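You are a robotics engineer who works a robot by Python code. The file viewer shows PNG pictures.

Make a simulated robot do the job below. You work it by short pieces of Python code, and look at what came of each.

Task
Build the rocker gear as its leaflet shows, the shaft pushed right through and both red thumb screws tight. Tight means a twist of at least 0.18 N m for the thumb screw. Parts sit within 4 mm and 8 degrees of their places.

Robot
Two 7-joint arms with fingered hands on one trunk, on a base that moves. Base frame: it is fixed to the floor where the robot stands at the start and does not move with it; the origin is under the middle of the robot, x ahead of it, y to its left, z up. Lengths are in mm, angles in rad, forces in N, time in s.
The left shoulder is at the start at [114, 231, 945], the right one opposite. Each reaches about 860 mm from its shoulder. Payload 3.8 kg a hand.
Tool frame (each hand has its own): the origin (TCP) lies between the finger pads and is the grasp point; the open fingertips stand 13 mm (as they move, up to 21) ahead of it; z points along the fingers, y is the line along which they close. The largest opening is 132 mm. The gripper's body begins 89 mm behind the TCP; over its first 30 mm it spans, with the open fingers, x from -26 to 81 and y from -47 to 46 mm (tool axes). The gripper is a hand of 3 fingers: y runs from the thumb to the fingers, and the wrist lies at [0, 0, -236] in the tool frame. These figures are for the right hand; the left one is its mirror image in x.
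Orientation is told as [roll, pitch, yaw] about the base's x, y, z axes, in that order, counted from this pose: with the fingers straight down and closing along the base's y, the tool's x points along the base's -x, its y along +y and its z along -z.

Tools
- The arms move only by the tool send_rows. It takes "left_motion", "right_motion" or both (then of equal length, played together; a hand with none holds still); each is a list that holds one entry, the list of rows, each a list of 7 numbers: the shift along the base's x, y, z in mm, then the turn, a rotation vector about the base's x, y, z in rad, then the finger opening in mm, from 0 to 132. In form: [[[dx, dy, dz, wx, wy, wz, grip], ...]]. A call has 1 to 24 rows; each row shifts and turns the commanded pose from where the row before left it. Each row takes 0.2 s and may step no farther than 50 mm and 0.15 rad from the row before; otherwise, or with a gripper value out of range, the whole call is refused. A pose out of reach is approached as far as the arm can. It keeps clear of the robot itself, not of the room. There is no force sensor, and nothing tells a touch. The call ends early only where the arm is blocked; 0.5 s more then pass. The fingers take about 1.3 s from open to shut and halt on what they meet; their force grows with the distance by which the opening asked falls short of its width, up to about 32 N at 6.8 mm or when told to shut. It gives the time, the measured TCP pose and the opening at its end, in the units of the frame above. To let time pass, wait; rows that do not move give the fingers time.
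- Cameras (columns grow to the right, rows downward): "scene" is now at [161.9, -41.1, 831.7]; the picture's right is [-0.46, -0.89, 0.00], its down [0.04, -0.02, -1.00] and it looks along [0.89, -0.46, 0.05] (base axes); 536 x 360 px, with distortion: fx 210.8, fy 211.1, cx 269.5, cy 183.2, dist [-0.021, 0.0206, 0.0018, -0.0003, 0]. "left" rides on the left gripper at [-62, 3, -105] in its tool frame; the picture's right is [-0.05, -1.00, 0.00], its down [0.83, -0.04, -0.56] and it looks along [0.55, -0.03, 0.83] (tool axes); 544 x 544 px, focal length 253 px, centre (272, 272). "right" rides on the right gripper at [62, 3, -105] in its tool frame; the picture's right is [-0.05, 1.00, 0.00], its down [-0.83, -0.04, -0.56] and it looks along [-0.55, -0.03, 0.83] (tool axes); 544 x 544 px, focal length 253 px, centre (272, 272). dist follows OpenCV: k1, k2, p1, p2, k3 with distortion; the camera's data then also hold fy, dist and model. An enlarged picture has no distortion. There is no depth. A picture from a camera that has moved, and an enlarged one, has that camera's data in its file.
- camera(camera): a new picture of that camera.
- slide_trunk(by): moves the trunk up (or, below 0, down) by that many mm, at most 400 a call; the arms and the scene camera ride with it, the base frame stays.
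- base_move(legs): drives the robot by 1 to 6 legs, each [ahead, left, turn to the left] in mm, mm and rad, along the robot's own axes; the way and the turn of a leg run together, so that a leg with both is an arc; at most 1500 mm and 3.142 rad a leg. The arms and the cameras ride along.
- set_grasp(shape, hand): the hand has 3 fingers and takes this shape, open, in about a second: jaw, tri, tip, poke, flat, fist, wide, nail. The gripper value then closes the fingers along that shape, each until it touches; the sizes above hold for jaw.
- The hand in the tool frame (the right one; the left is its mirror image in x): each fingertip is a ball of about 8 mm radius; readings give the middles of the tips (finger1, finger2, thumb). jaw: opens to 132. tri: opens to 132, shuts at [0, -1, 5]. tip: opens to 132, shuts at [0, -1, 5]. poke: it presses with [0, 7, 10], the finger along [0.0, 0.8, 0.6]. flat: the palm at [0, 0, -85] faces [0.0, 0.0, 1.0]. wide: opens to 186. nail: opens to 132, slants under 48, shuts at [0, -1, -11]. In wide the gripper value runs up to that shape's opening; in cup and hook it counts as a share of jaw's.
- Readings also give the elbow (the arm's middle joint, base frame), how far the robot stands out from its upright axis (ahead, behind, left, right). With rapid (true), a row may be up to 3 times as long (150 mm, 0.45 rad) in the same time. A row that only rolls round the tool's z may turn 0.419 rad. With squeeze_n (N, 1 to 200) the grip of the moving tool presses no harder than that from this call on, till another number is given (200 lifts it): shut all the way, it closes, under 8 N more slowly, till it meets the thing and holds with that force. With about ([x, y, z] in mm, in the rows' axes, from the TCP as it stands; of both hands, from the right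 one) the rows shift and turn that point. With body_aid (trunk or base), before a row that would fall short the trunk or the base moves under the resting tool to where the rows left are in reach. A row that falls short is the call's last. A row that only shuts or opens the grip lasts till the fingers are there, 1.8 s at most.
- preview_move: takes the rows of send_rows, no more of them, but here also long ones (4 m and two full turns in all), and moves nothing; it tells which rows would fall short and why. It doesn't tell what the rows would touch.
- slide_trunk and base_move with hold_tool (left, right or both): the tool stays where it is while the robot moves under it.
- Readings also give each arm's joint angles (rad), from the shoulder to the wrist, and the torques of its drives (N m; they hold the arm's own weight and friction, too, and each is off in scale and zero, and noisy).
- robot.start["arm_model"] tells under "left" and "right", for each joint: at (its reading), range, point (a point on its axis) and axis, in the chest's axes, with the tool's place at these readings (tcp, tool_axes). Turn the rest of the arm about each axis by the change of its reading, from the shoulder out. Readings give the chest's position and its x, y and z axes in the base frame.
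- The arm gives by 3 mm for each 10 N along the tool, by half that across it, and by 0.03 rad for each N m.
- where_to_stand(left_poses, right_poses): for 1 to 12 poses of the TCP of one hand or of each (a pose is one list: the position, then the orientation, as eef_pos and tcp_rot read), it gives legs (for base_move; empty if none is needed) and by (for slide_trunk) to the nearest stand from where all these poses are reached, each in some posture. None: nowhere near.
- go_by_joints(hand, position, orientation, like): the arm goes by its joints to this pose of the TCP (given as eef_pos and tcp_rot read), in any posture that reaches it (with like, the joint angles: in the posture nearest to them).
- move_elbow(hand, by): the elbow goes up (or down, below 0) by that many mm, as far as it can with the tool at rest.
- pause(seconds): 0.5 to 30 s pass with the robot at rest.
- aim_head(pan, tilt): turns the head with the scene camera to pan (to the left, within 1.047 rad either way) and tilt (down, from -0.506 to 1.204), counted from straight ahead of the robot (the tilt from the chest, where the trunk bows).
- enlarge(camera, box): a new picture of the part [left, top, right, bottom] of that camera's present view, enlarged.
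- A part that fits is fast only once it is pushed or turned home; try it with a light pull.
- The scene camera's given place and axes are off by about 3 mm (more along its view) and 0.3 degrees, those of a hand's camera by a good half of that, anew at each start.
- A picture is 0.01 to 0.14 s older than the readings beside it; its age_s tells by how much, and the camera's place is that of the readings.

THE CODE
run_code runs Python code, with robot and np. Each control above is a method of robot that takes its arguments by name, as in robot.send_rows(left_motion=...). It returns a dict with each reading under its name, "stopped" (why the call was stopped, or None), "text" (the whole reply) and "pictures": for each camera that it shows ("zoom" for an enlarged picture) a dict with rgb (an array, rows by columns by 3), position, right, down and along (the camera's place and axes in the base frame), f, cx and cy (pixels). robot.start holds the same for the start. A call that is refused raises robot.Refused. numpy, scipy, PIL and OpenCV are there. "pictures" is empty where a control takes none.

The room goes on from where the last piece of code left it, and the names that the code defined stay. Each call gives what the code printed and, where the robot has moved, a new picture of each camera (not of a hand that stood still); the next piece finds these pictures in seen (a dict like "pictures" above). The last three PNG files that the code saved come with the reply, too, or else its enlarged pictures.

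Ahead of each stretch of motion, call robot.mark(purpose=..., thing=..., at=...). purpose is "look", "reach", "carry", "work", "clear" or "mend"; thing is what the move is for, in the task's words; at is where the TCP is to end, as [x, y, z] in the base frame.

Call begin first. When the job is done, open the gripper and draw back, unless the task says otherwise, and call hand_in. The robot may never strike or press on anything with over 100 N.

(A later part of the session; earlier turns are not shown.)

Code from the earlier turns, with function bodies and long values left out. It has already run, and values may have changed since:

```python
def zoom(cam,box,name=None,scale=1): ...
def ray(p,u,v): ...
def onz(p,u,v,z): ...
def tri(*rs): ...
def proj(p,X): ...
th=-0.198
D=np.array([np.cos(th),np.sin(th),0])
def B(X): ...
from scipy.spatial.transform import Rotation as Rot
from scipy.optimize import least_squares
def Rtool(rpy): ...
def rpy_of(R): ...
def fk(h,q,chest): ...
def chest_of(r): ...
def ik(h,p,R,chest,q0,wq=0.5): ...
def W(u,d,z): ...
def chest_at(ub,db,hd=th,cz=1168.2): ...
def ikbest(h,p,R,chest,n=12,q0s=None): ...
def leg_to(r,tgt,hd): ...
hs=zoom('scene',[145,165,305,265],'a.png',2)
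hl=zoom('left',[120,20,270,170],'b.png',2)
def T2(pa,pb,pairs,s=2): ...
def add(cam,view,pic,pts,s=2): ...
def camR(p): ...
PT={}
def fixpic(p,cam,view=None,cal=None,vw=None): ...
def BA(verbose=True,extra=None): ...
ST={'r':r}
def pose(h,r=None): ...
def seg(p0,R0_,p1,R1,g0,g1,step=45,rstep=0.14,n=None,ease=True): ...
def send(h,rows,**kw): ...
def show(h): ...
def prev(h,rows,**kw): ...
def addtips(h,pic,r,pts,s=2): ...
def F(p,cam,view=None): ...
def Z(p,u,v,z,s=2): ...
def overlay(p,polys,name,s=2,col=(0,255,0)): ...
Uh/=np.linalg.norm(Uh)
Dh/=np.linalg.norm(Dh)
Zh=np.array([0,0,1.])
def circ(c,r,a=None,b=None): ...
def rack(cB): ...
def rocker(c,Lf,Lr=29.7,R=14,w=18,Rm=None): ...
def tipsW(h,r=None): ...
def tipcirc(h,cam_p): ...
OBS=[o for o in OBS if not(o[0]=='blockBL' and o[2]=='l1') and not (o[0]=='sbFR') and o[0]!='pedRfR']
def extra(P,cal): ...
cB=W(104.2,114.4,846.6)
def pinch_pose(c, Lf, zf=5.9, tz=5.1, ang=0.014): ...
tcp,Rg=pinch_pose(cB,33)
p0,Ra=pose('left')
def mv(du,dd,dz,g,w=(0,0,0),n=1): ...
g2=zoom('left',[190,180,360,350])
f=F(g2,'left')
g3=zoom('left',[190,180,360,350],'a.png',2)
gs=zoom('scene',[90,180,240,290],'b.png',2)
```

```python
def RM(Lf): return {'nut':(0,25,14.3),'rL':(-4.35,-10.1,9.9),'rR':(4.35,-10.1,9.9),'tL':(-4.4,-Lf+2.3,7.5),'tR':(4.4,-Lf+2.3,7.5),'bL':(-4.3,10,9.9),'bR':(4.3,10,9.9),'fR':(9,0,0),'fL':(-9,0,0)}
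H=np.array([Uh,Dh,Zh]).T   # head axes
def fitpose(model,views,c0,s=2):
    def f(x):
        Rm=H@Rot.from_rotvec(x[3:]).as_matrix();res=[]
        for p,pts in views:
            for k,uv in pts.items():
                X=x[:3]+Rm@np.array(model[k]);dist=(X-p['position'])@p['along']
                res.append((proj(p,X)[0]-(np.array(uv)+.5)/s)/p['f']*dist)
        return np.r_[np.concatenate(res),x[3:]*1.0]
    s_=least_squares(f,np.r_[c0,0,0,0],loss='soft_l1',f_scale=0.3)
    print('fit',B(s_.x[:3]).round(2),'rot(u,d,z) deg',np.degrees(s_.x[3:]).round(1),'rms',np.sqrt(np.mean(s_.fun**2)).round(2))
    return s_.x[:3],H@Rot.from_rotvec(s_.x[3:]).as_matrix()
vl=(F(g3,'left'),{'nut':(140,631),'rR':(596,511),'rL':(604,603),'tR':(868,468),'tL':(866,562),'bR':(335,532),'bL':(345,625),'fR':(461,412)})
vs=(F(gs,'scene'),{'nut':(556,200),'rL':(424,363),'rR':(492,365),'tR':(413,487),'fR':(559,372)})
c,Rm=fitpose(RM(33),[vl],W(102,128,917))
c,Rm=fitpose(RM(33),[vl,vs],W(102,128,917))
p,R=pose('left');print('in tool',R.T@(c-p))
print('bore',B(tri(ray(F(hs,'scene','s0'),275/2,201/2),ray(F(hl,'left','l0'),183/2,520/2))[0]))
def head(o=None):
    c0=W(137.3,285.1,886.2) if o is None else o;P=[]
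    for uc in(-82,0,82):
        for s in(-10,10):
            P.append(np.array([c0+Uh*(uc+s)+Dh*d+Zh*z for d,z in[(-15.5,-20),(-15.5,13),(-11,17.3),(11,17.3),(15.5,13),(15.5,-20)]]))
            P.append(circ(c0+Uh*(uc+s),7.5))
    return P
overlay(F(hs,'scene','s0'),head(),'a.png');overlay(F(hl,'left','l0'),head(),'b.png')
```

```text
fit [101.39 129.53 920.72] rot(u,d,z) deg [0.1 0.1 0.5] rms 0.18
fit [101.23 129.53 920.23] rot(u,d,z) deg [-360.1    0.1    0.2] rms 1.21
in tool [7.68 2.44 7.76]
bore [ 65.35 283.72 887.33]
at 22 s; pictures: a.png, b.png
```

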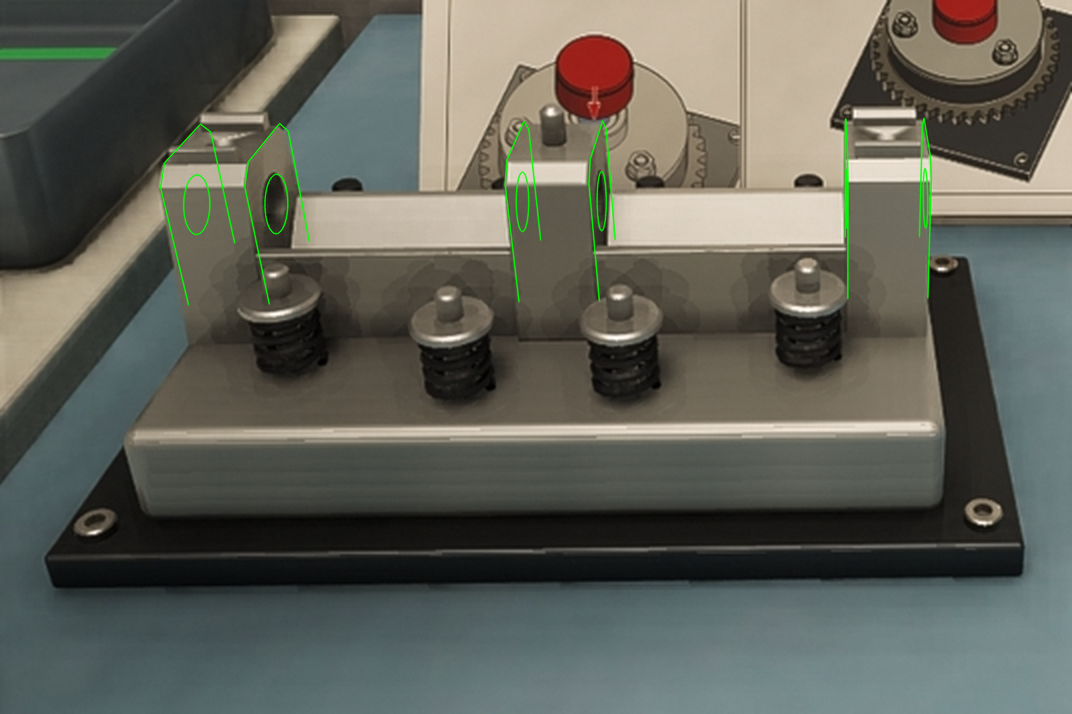

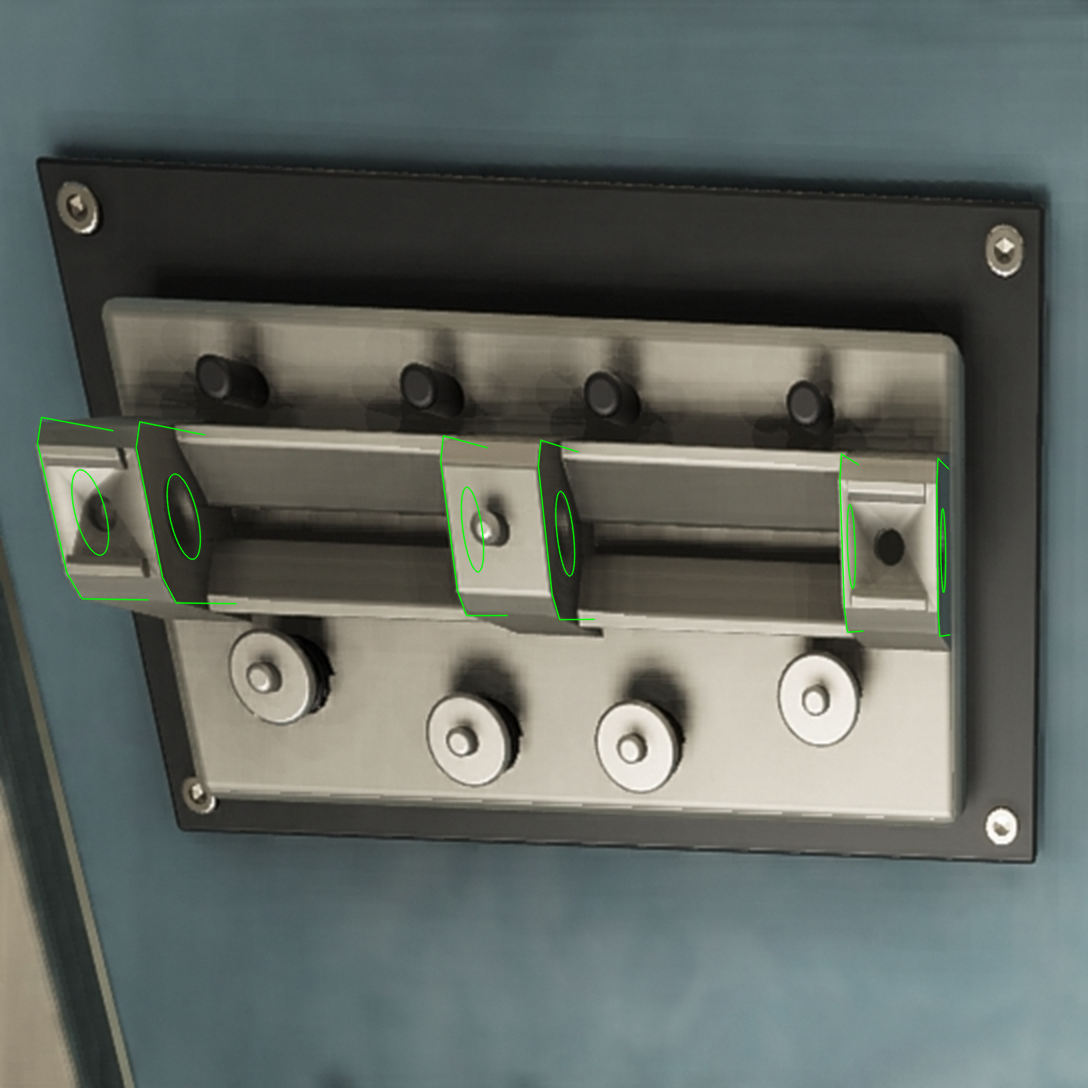

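```python
HC=W(137.3,285.0,886.5)
def Hc(X): return (H.T@(np.array(X)-HC))
def Hw(u,d,z): return HC+H@np.array([u,d,z],float)
def hold(h,c,Rm):
    p,R=pose(h);return (R.T@(c-p),R.T@Rm)
def tcp_for(G,c,Rm=None):
    Rm=H if Rm is None else Rm
    R=Rm@G[1].T;return c-R@G[0],R
def held(h,G):
    p,R=pose(h);return p+R@G[0],R@G[1]
def path(p0,R0_,wps,g0,g1=None,step=40,rstep=0.14,n=None):
    # smooth rows through waypoints [(p,R),...]
    g1=g0 if g1 is None else g1
    P=[np.array(p0)]+[np.array(w[0]) for w in wps];Rs=[R0_]+[w[1] for w in wps]
    L=[max(np.linalg.norm(P[i+1]-P[i])/step,np.linalg.norm(Rot.from_matrix(Rs[i+1]@Rs[i].T).as_rotvec())/rstep,0.35) for i in range(len(wps))]
    cs=np.r_[0,np.cumsum(L)]
    if n is None: n=int(np.ceil(cs[-1]+1.5))
    wt=np.ones(n)
    if n>=4: wt[0]=0.5;wt[-1]=0.35;wt[-2]=0.7
    s=np.cumsum(wt)/wt.sum()*cs[-1];rows=[];pp,RR=P[0],Rs[0]
    for t in s:
        i=min(np.searchsorted(cs,t-1e-9)-1,len(L)-1);i=max(i,0);a=(t-cs[i])/L[i]
        p=P[i]+(P[i+1]-P[i])*a;R=Rot.from_rotvec(a*Rot.from_matrix(Rs[i+1]@Rs[i].T).as_rotvec()).as_matrix()@Rs[i]
        rows.append([float(v) for v in np.r_[p-pp,Rot.from_matrix(R@RR.T).as_rotvec(),g0+(g1-g0)*t/cs[-1]]]);pp,RR=p,R
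    return rows
c,Rm=fitpose(RM(33),[vl],W(102,128,917))
G=hold('left',c,Rm)
p0,Ra=pose('left')
rows=path(p0,Ra,[tcp_for(G,Hw(-58,-25,36)),tcp_for(G,Hw(-59.5,0,30)),tcp_for(G,Hw(-60,0,17))],52)
prev('left',rows)
r=send('left',rows)
c,Rm=held('left',G);print(Hc(c))
g4=zoom('left',[170,150,370,350]);gs=zoom('scene',[150,140,260,230])
overlay(F(g4,'left'),head(HC)+rocker(c,33,Rm=Rm.T),'a.png');overlay(F(gs,'scene'),head(HC)+rocker(c,33,Rm=Rm.T),'b.png')
```

```text
fit [101.39 129.53 920.72] rot(u,d,z) deg [0.1 0.1 0.5] rms 0.18
every row is in reach
left fingertips at the last pose, as now bent (base frame): [[1227.0, -470.0, 907.0], [1243.0, -450.0, 906.0], [1167.0, -435.0, 908.0]]
t 23.7 stop None | left B [ 83.1 281.2 910.7] rot [0.0, 0.001, -1.912] w 51.9 tips [[-11.7, 34.8, 5.0], [11.9, 32.8, 4.8], [-0.6, -35.0, 4.5]] q [1.751, 0.871, -1.559, 1.595, -1.442, 1.316, -2.217] tau [15.33, 4.78, 6.85, -1.12, -0.2, -0.02, -0.19]
[-61.3    0.46  16.93]
at 24 s; pictures: scene, left, a.png, b.png
```

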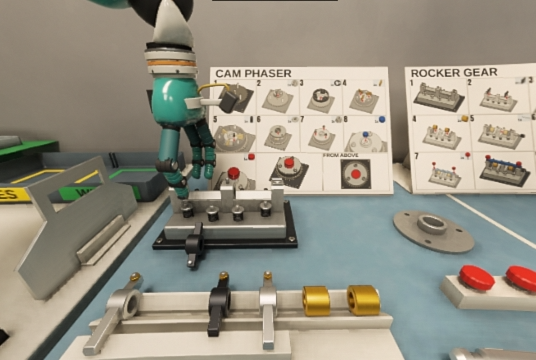

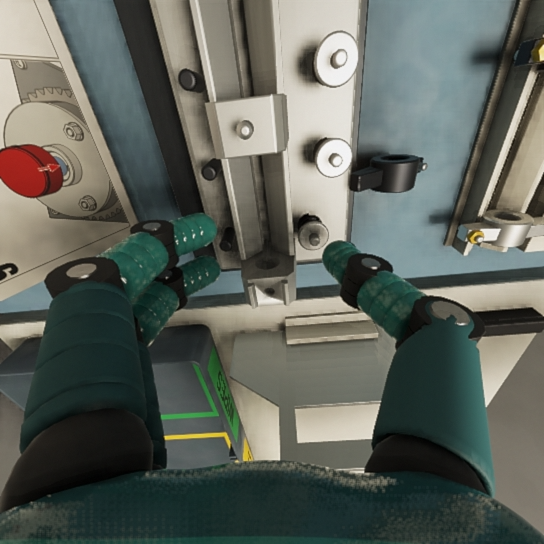

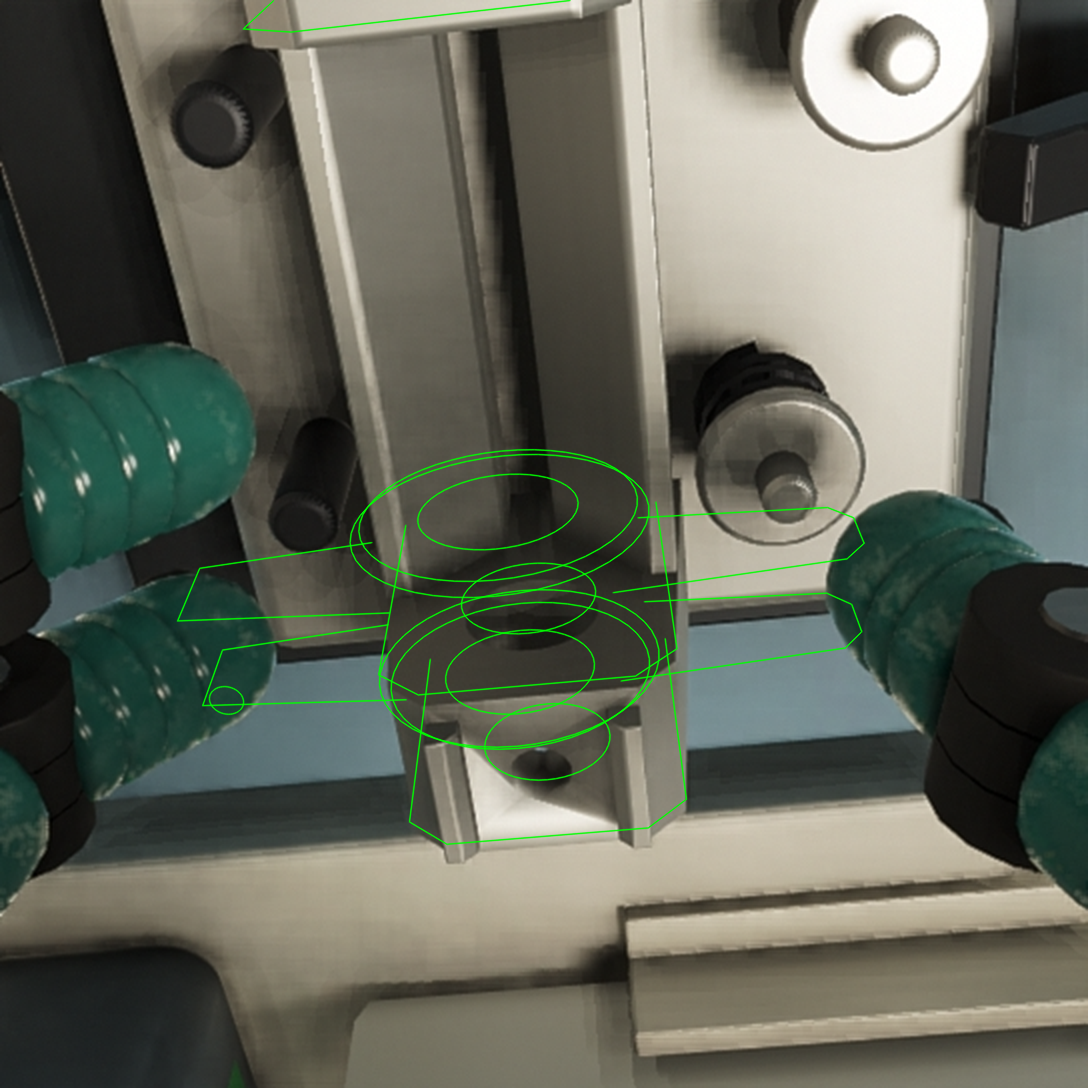

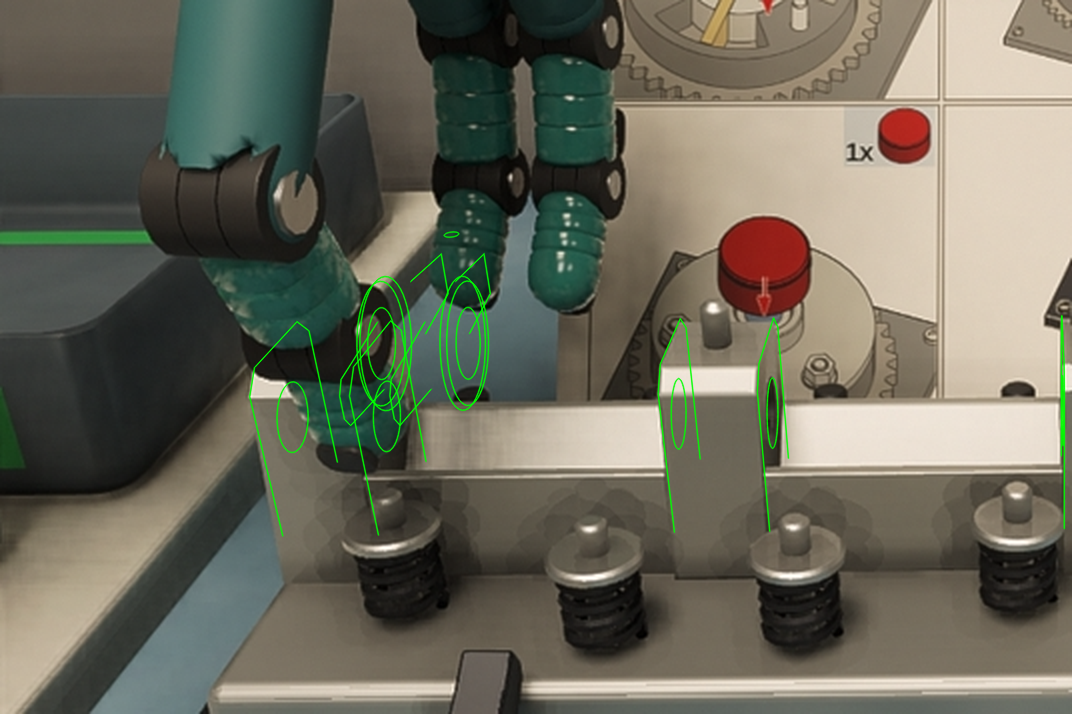

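```python
d1=zoom('left',[340,125,440,225],'a.png',2);d2=zoom('scene',[150,215,240,275],'b.png',2);d3=zoom('right',[400,130,500,230],'c.png',2)
```

```text
at 24 s; pictures: a.png, b.png, c.png
```

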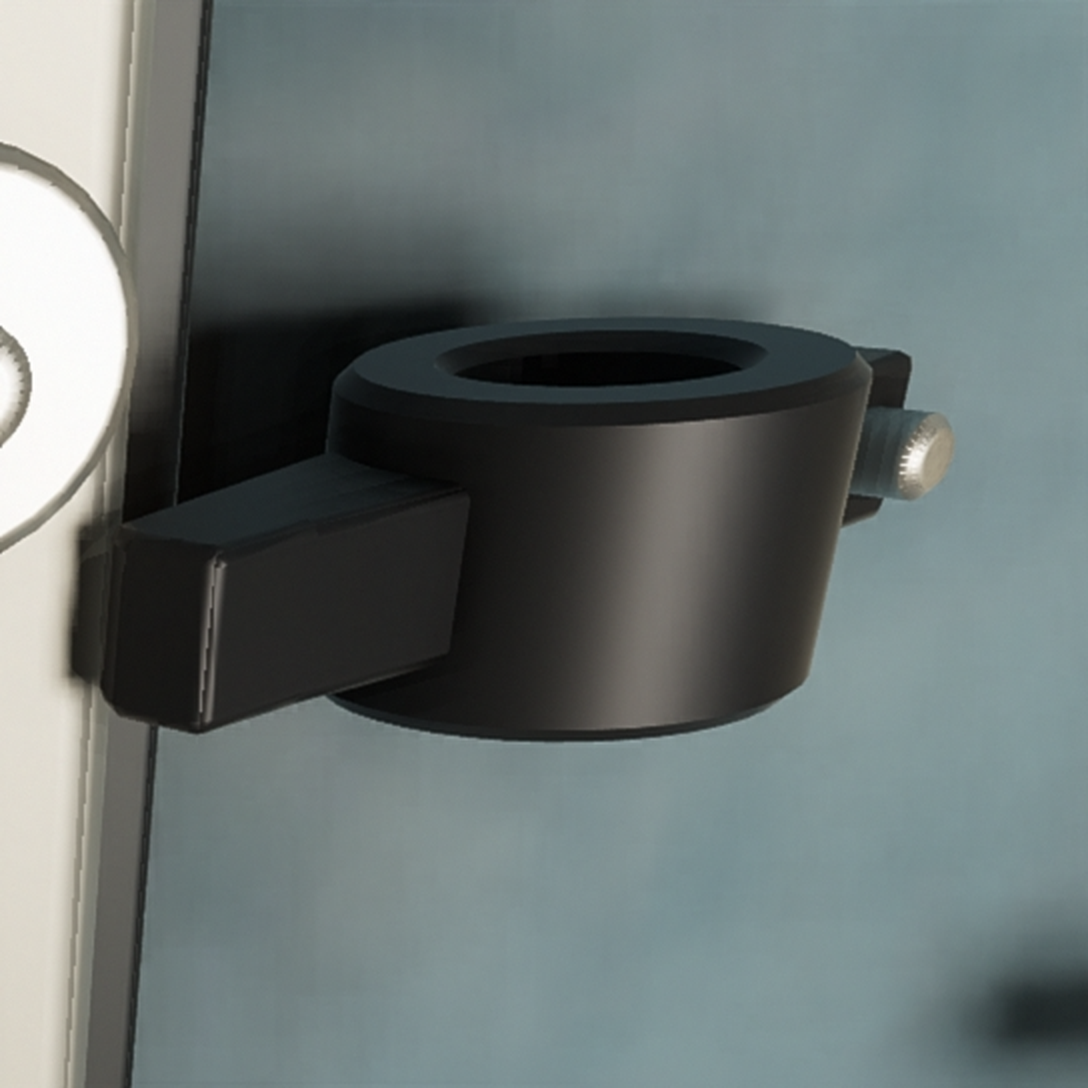

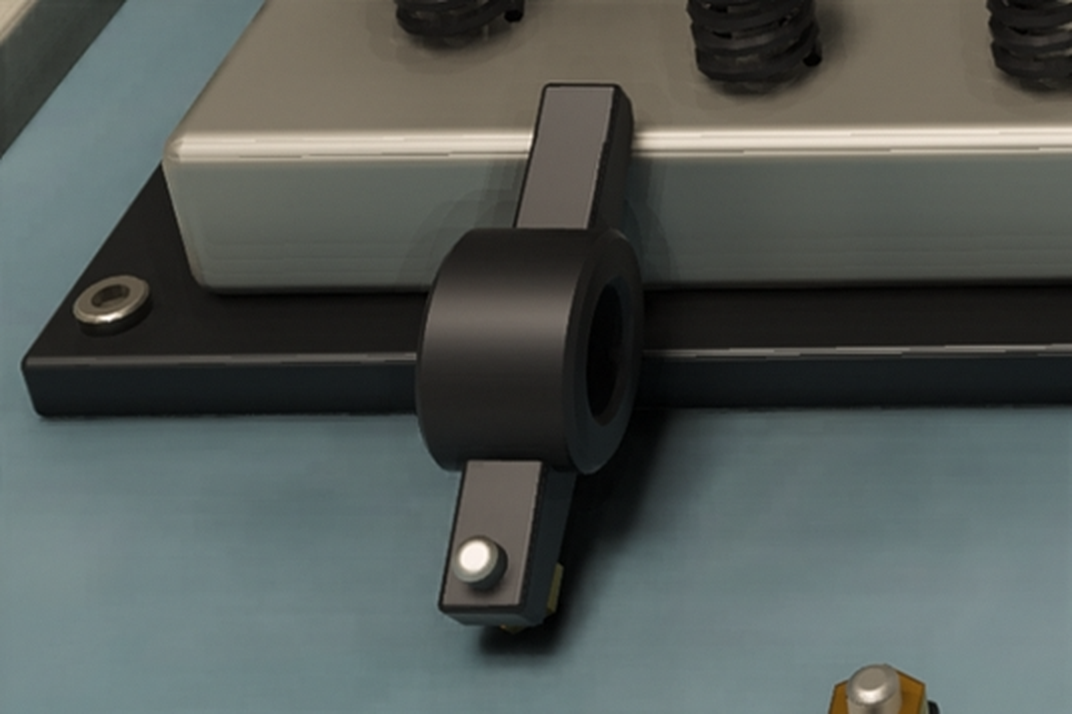

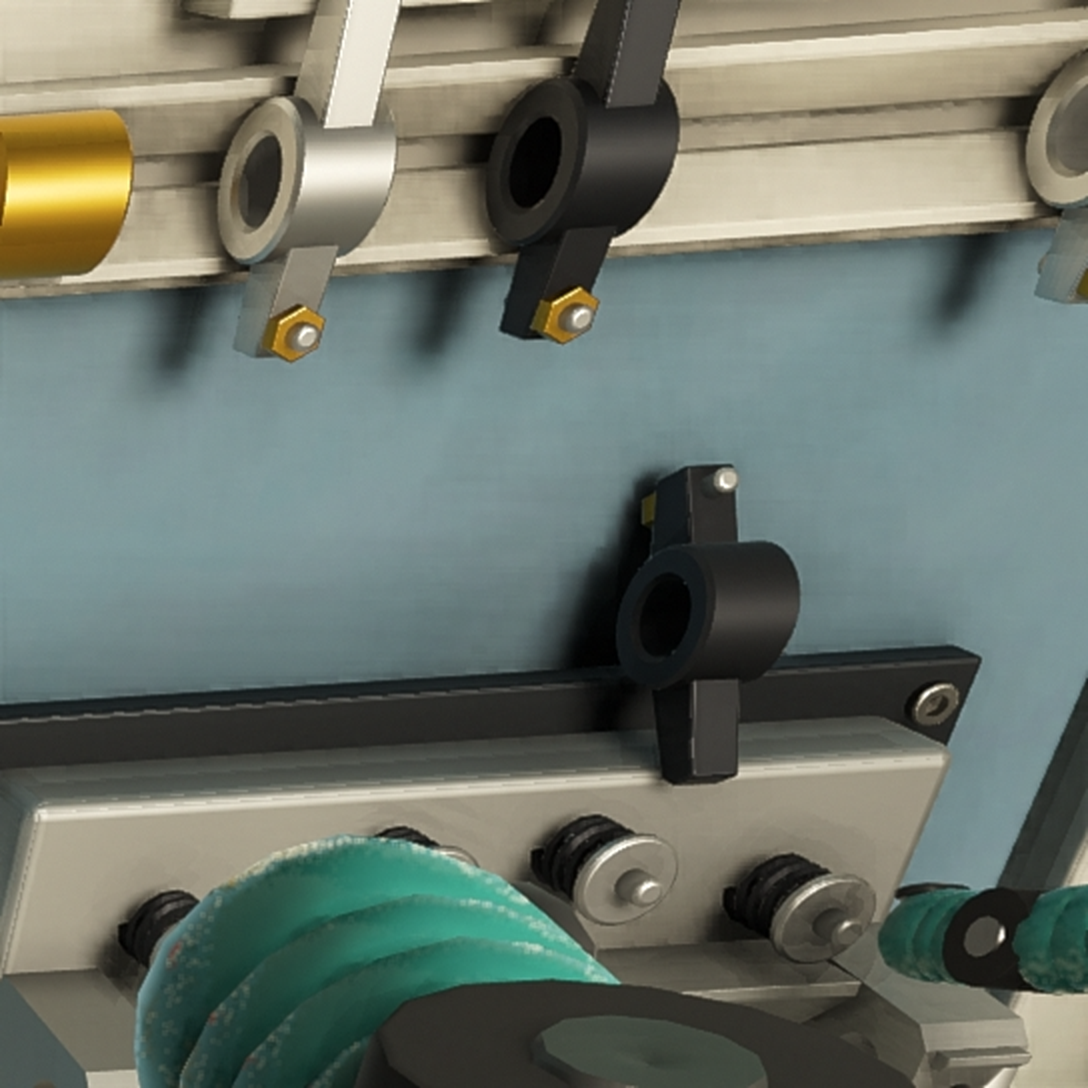

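```python
def T3(views,s=2):
    x,e=tri(*[ray(p,(uv[0]+.5)/s,(uv[1]+.5)/s) for p,uv in views]);return x,e
fd=[F(d1,'left'),F(d2,'scene'),F(d3,'right','r0')]
FP={}
for k,uvs in {'screw':[(925,458),(474,556),(726,480)],'tR':[(220,556),(616,86),(693,777)],'tL':[(203,725),(545,86),(736,774)],'fR':[(602,357),(603,352),(664,614)],'rootR':[(468,493),(589,229),(692,682)]}.items():
    x,e=T3(list(zip(fd,uvs)));FP[k]=x;print(k,B(x),e)
k1=zoom('left',[165,20,365,220],'a.png',2)
add('left','l3',g4,{'V1':(789,497),'V2':(906,61),'P1':(302,521)})
```

```text
screw [ 99.99 176.98 840.15] [1.09, 0.55, 1.14]
tR [104.94 227.85 867.18] [1.07, 0.8, 1.27]
tL [ 96.14 227.83 867.09] [1.09, 0.66, 1.23]
fR [108.74 200.85 848.03] [0.69, 0.48, 0.93]
rootR [104.94 211.62 857.79] [1.27, 0.71, 1.24]
at 24 s; pictures: a.png
```

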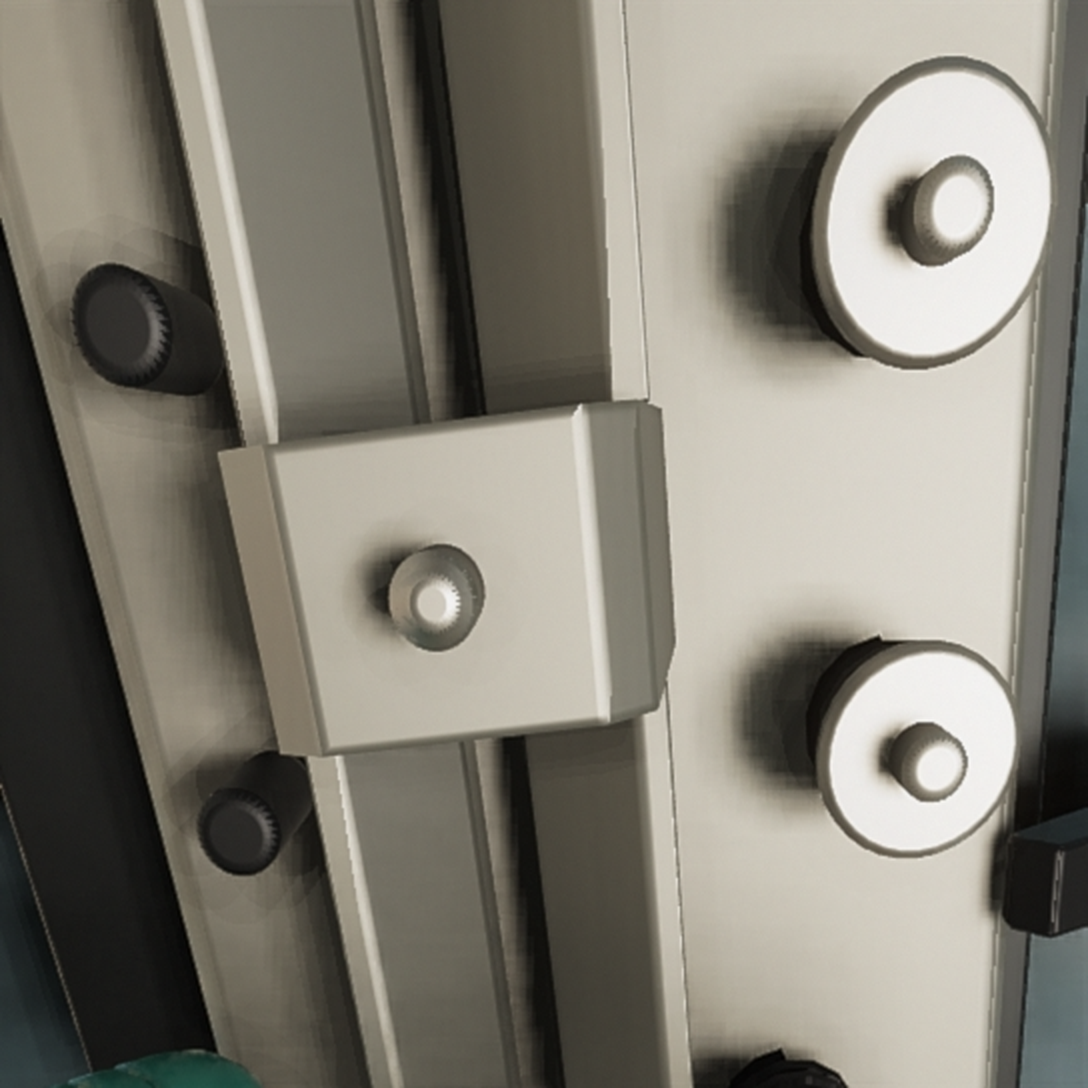

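```python
add('left','l3',k1,{'pin':(431,603),'V3':(958,202),'P3':(115,325),'pedMfL':(657,710),'pedMfR':(648,402)})
for p,v,cam in((d1,'l3','left'),(d2,'s0','scene'),(d3,'r0','right')):
    i=[d1 is p,d2 is p,d3 is p].index(True)
    add(cam,v,p,{'x_'+k:uvs[i] for k,uvs in {'screw':[(925,458),(474,556),(726,480)],'tR':[(220,556),(616,86),(693,777)],'tL':[(203,725),(545,86),(736,774)],'rootR':[(468,493),(589,229),(692,682)]}.items()})
add('left','l4',g2,{'nutA':(258,1060),'A_rR':(629,966),'A_rL':(635,1026),'A_tR':(968,917),'A_tL':(962,984),'blockBL':(800,1054)})
BA(False,extra=extra)
for n in ['nutA','nutC','nutD','C_rL','C_rR','C_tL','C_tR','V1','V2','V3','V4','pin','P1','P3','P4','pedMfL','pedMfR','x_screw','x_tR','x_tL','blockBL','blockBR']: print(n,B(PT[n]).round(1),[round(float(np.linalg.norm(proj(fixpic(o[3],o[1],o[2]),PT[n])[0]-[o[4],o[5]])),1) for o in OBS if o[0]==n])
```

```text
scene [  0.12   0.56 -10.34] [ 0.8 -2.2  1.9  5.8]
left [ 1.15  0.11 -3.04] [-1.8  1.5 -0.5  0.1]
right [ 0.14 -0.86  0.34] [-6.1 -0.3 -5.1 -0.9]
l0 [ 0.16 -0.07  0.07] [-2.8 -0.9  0.8]
l1 [-0.46  0.09 -0.15] [0.6 0.8 0.6]
l2 [0.11 0.03 0.19] [ 0.2 -0.4 -0.3]
l3 [-0.12 -0.72 -0.7 ] [-0.8 -0.8 -0.7]
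l4 [0.18 0.32 0.28] [ 1.7 -0.3 -0.3]
r0 [-0.02  0.01 -0.02] [-0.7 -0.6  0.5]
s0 [-0.02  0.    0.  ] [ 0.2 -0.1  0.1]
nutA [ 53.8 138.5 861.4] [0.3, 0.5, 0.6, 0.1, 0.5, 0.2]
nutC [153.9 139.8 861.4] [0.4, 0.4, 0.6, 0.3, 0.6]
nutD [204.1 141.  861.5] [1.3, 0.4, 1.3, 1.3]
C_rL [150.  104.5 856.6] [0.1, 0.8, 1.2, 0.6, 0.6]
C_rR [158.5 104.7 856.7] [1.0, 0.6, 0.6, 0.7, 0.4]
C_tL [150.6  83.8 854.4] [1.6, 0.9, 0.3, 1.2, 1.2]
C_tR [159.1  84.2 854.8] [1.2, 0.6, 1.1, 1.1, 2.5]
V1 [ 75.2 255.2 884.5] [0.7, 0.6, 2.0, 0.1]
V2 [118.1 244.9 884.5] [0.4, 0.3, 2.9, 0.5]
V3 [157.3 245.1 884.6] [0.4, 0.7, 0.3]
V4 [199.9 257.  884.6] [0.5, 0.3]
pin [137.  285.1 912.2] [0.5, 0.5, 0.2]
P1 [ 74.6 309.  879.8] [0.4, 0.2, 0.3]
P3 [156.2 310.5 879.6] [0.2, 1.9, 0.5]
P4 [199.3 311.  879.7] [0.5, 0.4]
pedMfL [127.3 269.9 899.9] [0.6, 1.6, 0.3]
pedMfR [147.  269.4 900. ] [0.8, 0.4, 0.2]
x_screw [100.3 176.7 840.3] [0.2, 0.9, 2.7]
x_tR [105.5 227.3 867.4] [0.4, 0.8, 3.8]
x_tL [ 96.6 227.3 867.3] [0.3, 1.1, 3.3]
blockBL [ 29.7  85.4 844.7] [0.6, 0.8, 0.7, 0.4, 0.6]
blockBR [224.2  88.5 844.6] [0.6, 1.2, 0.9, 0.6]
at 24 s; pictures: none, as the robot has not moved
```

```python
HC=W(137.2,285.0,887.2)
cC=W(154.3,114.8,847.1)
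Rn=Rtool([0,0,th+0.013-np.pi/2])
robot.mark(purpose='reach',thing='second dark rocker',at=[float(v) for v in cC+Zh*12])
p0,Ra=pose('left')
r=send('left',path(p0,Ra,[(p0+Zh*25-Dh*10,Ra),(cC+Zh*95+Dh*25,Rn)],52,110))
r=robot.set_grasp(shape='jaw',hand='left');ST['r']=r
p0,Ra=pose('left')
r=send('left',path(p0,Ra,[(cC-Dh*2.3+Zh*48,Rn)],100,74,n=5),squeeze_n=8)
print('tips',[B(t).round(1) for t in tipsW('left')])
g1=zoom('left',[170,130,370,330]);gs=zoom('scene',[130,200,310,360])
f=F(g1,'left');overlay(f,rocker(cC,33)+tipcirc('left',f),'a.png')
f=F(gs,'scene');overlay(f,rocker(cC,33)+tipcirc('left',f),'b.png')
```

```text
t 25.4 stop None | left B [151.1 139.4 942. ] rot [0.001, -0.005, -1.756] w 106.0 tips [[-12.0, 61.9, 5.2], [12.6, 62.7, 5.2], [-0.1, -63.6, 4.3]] q [1.895, 0.846, -1.553, 2.082, -1.45, 1.292, -1.524] tau [12.77, 3.78, 6.17, -1.21, -0.04, -0.01, -0.21]
t 27.7 stop None | left B [154.6 111.4 897. ] rot [-0.007, 0.002, -1.757] w 77.1 tips [[-11.0, 43.7, 5.1], [11.9, 43.6, 4.6], [-0.3, -51.1, 3.9]] q [1.826, 0.792, -1.609, 2.147, -1.574, 1.246, -1.407] tau [12.69, 3.88, 6.15, -1.04, 0.01, 0.03, -0.14]
tips [array([165.1, 155.2, 891.6]), array([142.2, 154.8, 892.1]), array([155.5,  60.3, 893.5])]
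at 28 s; pictures: scene, left, a.png, b.png
```

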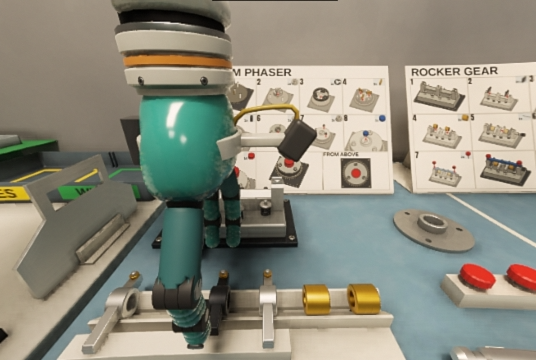

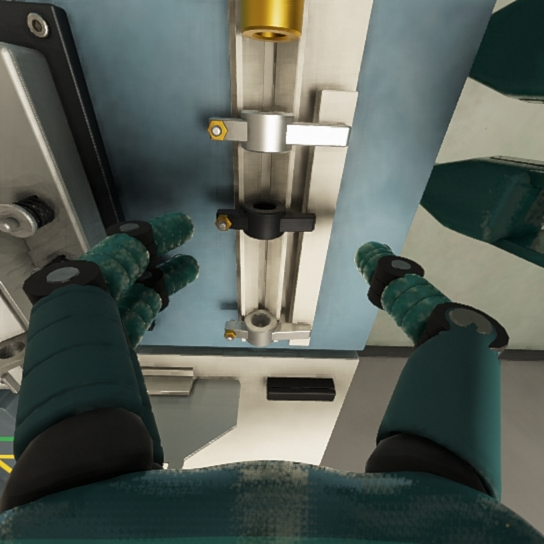

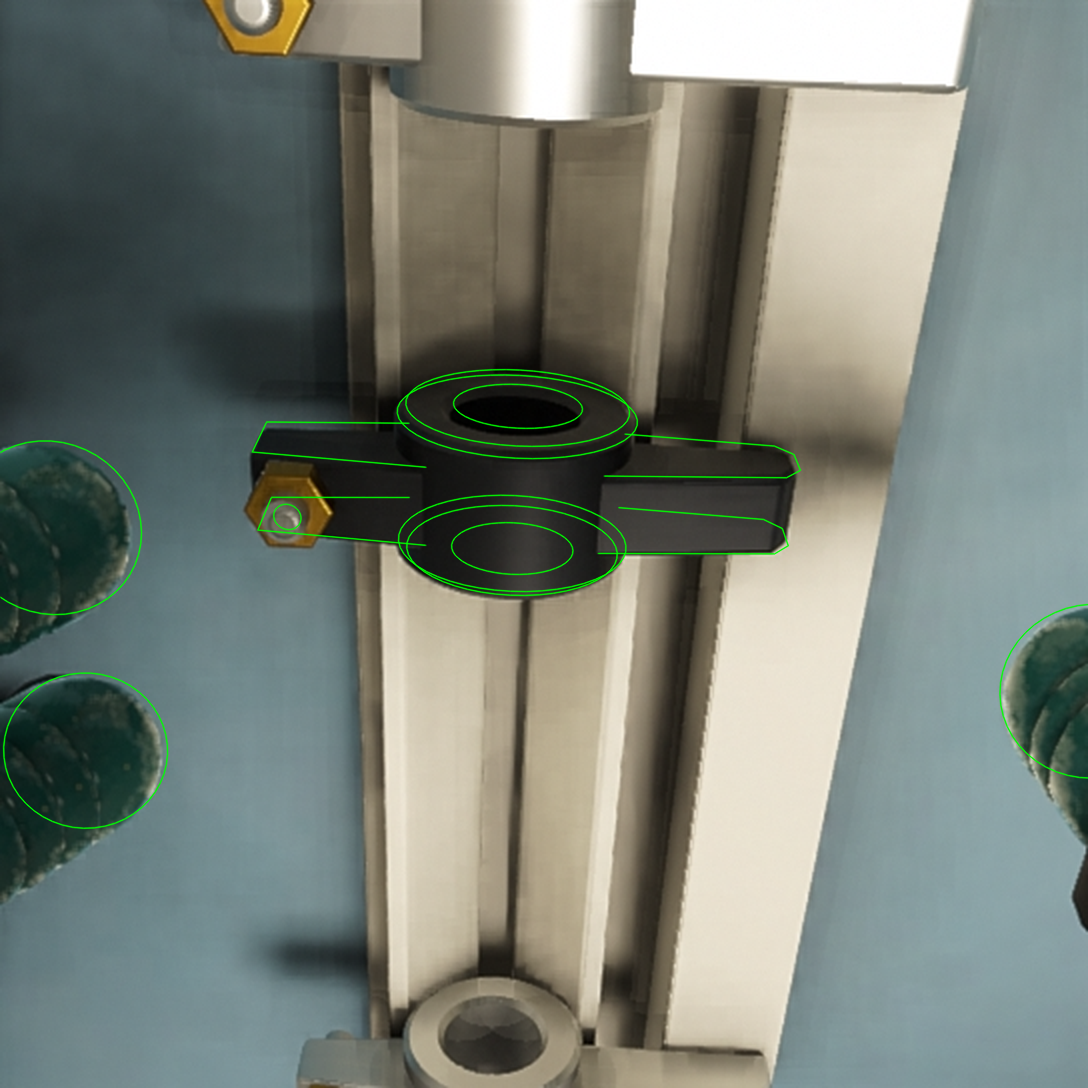

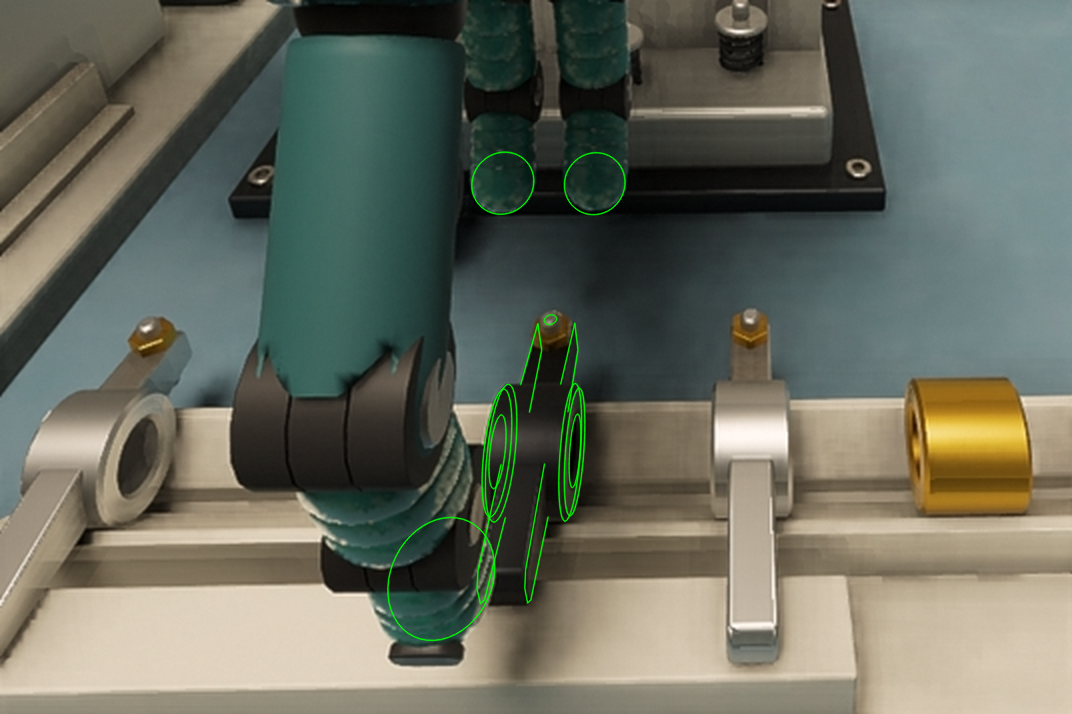

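```python
rr=robot.camera(camera='left');print(rr.keys());print(rr['text'])
```

```text
dict_keys(['stopped', 'text', 'taken', 'pictures'])
taken
at 28 s; pictures: none, as the robot has not moved
```

```python
Rp=Rot.from_rotvec(-0.04*Uh).as_matrix()@Rn
p0,Ra=pose('left')
tcp=cC-Dh*3.3+Zh*9.6
r=send('left',path(p0,Ra,[(tcp,Rp)],74,69,n=4)+mv(0,0,0,69))
print('aim',B(tcp),'tips',[B(t).round(1) for t in tipsW('left')])
g2=zoom('left',[180,180,370,370]);gs=zoom('scene',[160,245,280,360])
f=F(g2,'left');overlay(f,rocker(cC,33)+tipcirc('left',f),'a.png')
f=F(gs,'scene');overlay(f,rocker(cC,33)+tipcirc('left',f),'b.png')
```

```text
t 28.8 stop None | left B [154.7 112.5 856.1] rot [-0.034, 0.006, -1.758] w 69.9 tips [[-12.3, 43.3, 4.7], [11.5, 43.7, 5.5], [-0.6, -44.2, 3.4]] q [1.749, 0.749, -1.653, 2.089, -1.641, 1.21, -1.426] tau [12.87, 3.31, 6.22, -0.27, -0.17, -0.09, -0.14]
aim [154.34 111.5  856.7 ] tips [array([166.5, 155.8, 849.9]), array([142.7, 155.9, 849.2]), array([155.8,  68.2, 854.2])]
at 29 s; pictures: scene, left, a.png, b.png
```

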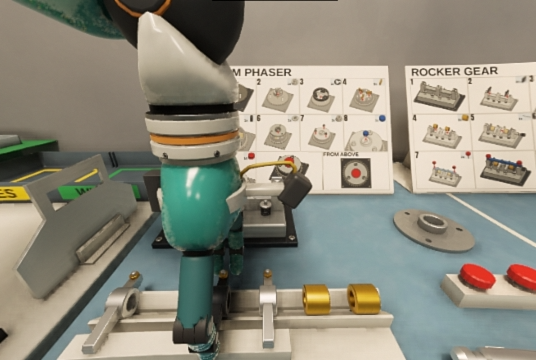

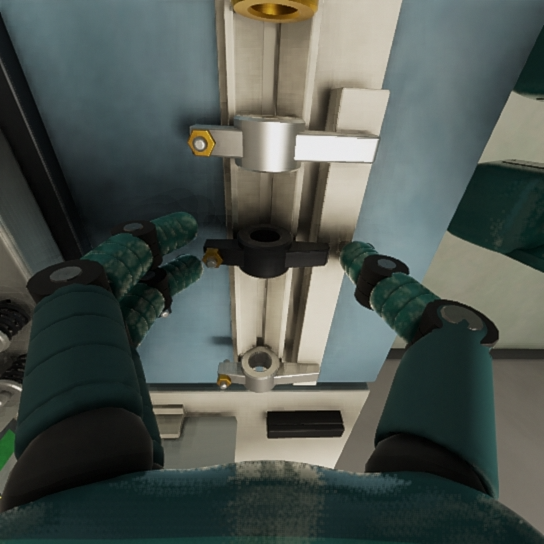

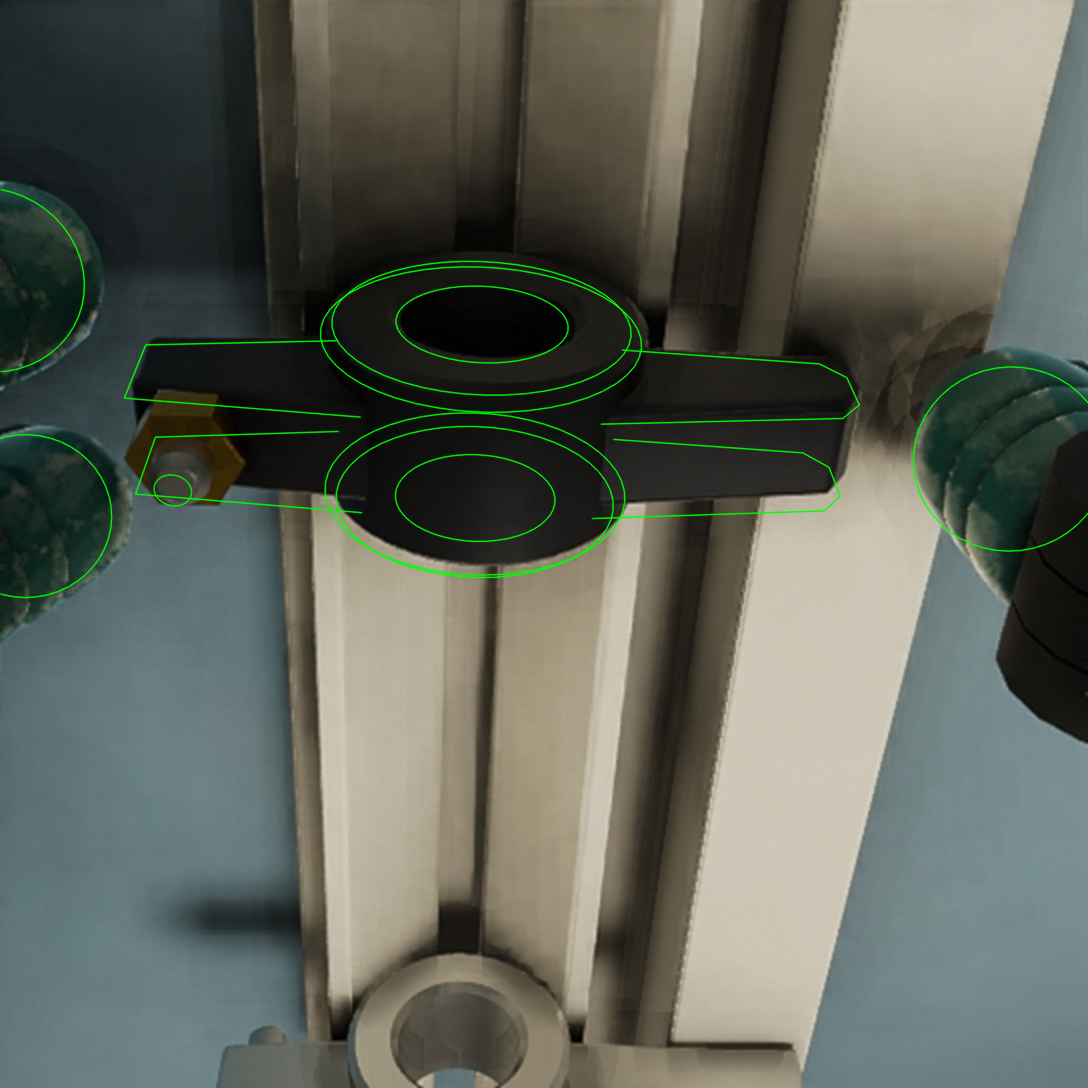

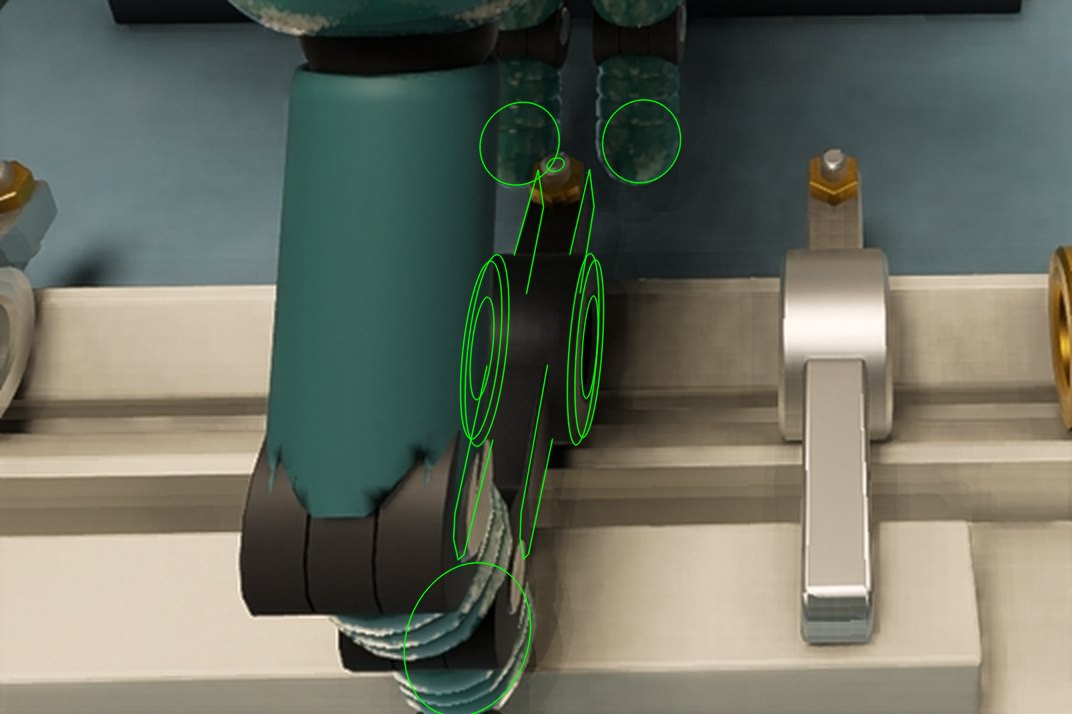

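```python
r=send('left',mv(-0.2,-0.7,0.2,65)+mv(0,0,0,52),squeeze_n=8)
print('tips',[B(t).round(1) for t in tipsW('left')])
g2=zoom('left',[180,180,370,370])
f=F(g2,'left');overlay(f,rocker(cC,33)+tipcirc('left',f),'a.png')
```

```text
t 30.6 stop None | left B [155.  110.6 855.4] rot [-0.035, 0.006, -1.758] w 53.2 tips [[-11.6, 32.8, 4.4], [12.2, 32.8, 4.8], [-1.0, -35.8, 3.7]] q [1.747, 0.749, -1.653, 2.096, -1.642, 1.21, -1.419] tau [13.43, 4.26, 6.5, -1.6, -0.83, 0.18, -0.17]
tips [array([166.2, 143.4, 849.8]), array([142.4, 143.1, 849.5]), array([156.3,  74.7, 852.9])]
at 31 s; pictures: scene, left, a.png
```

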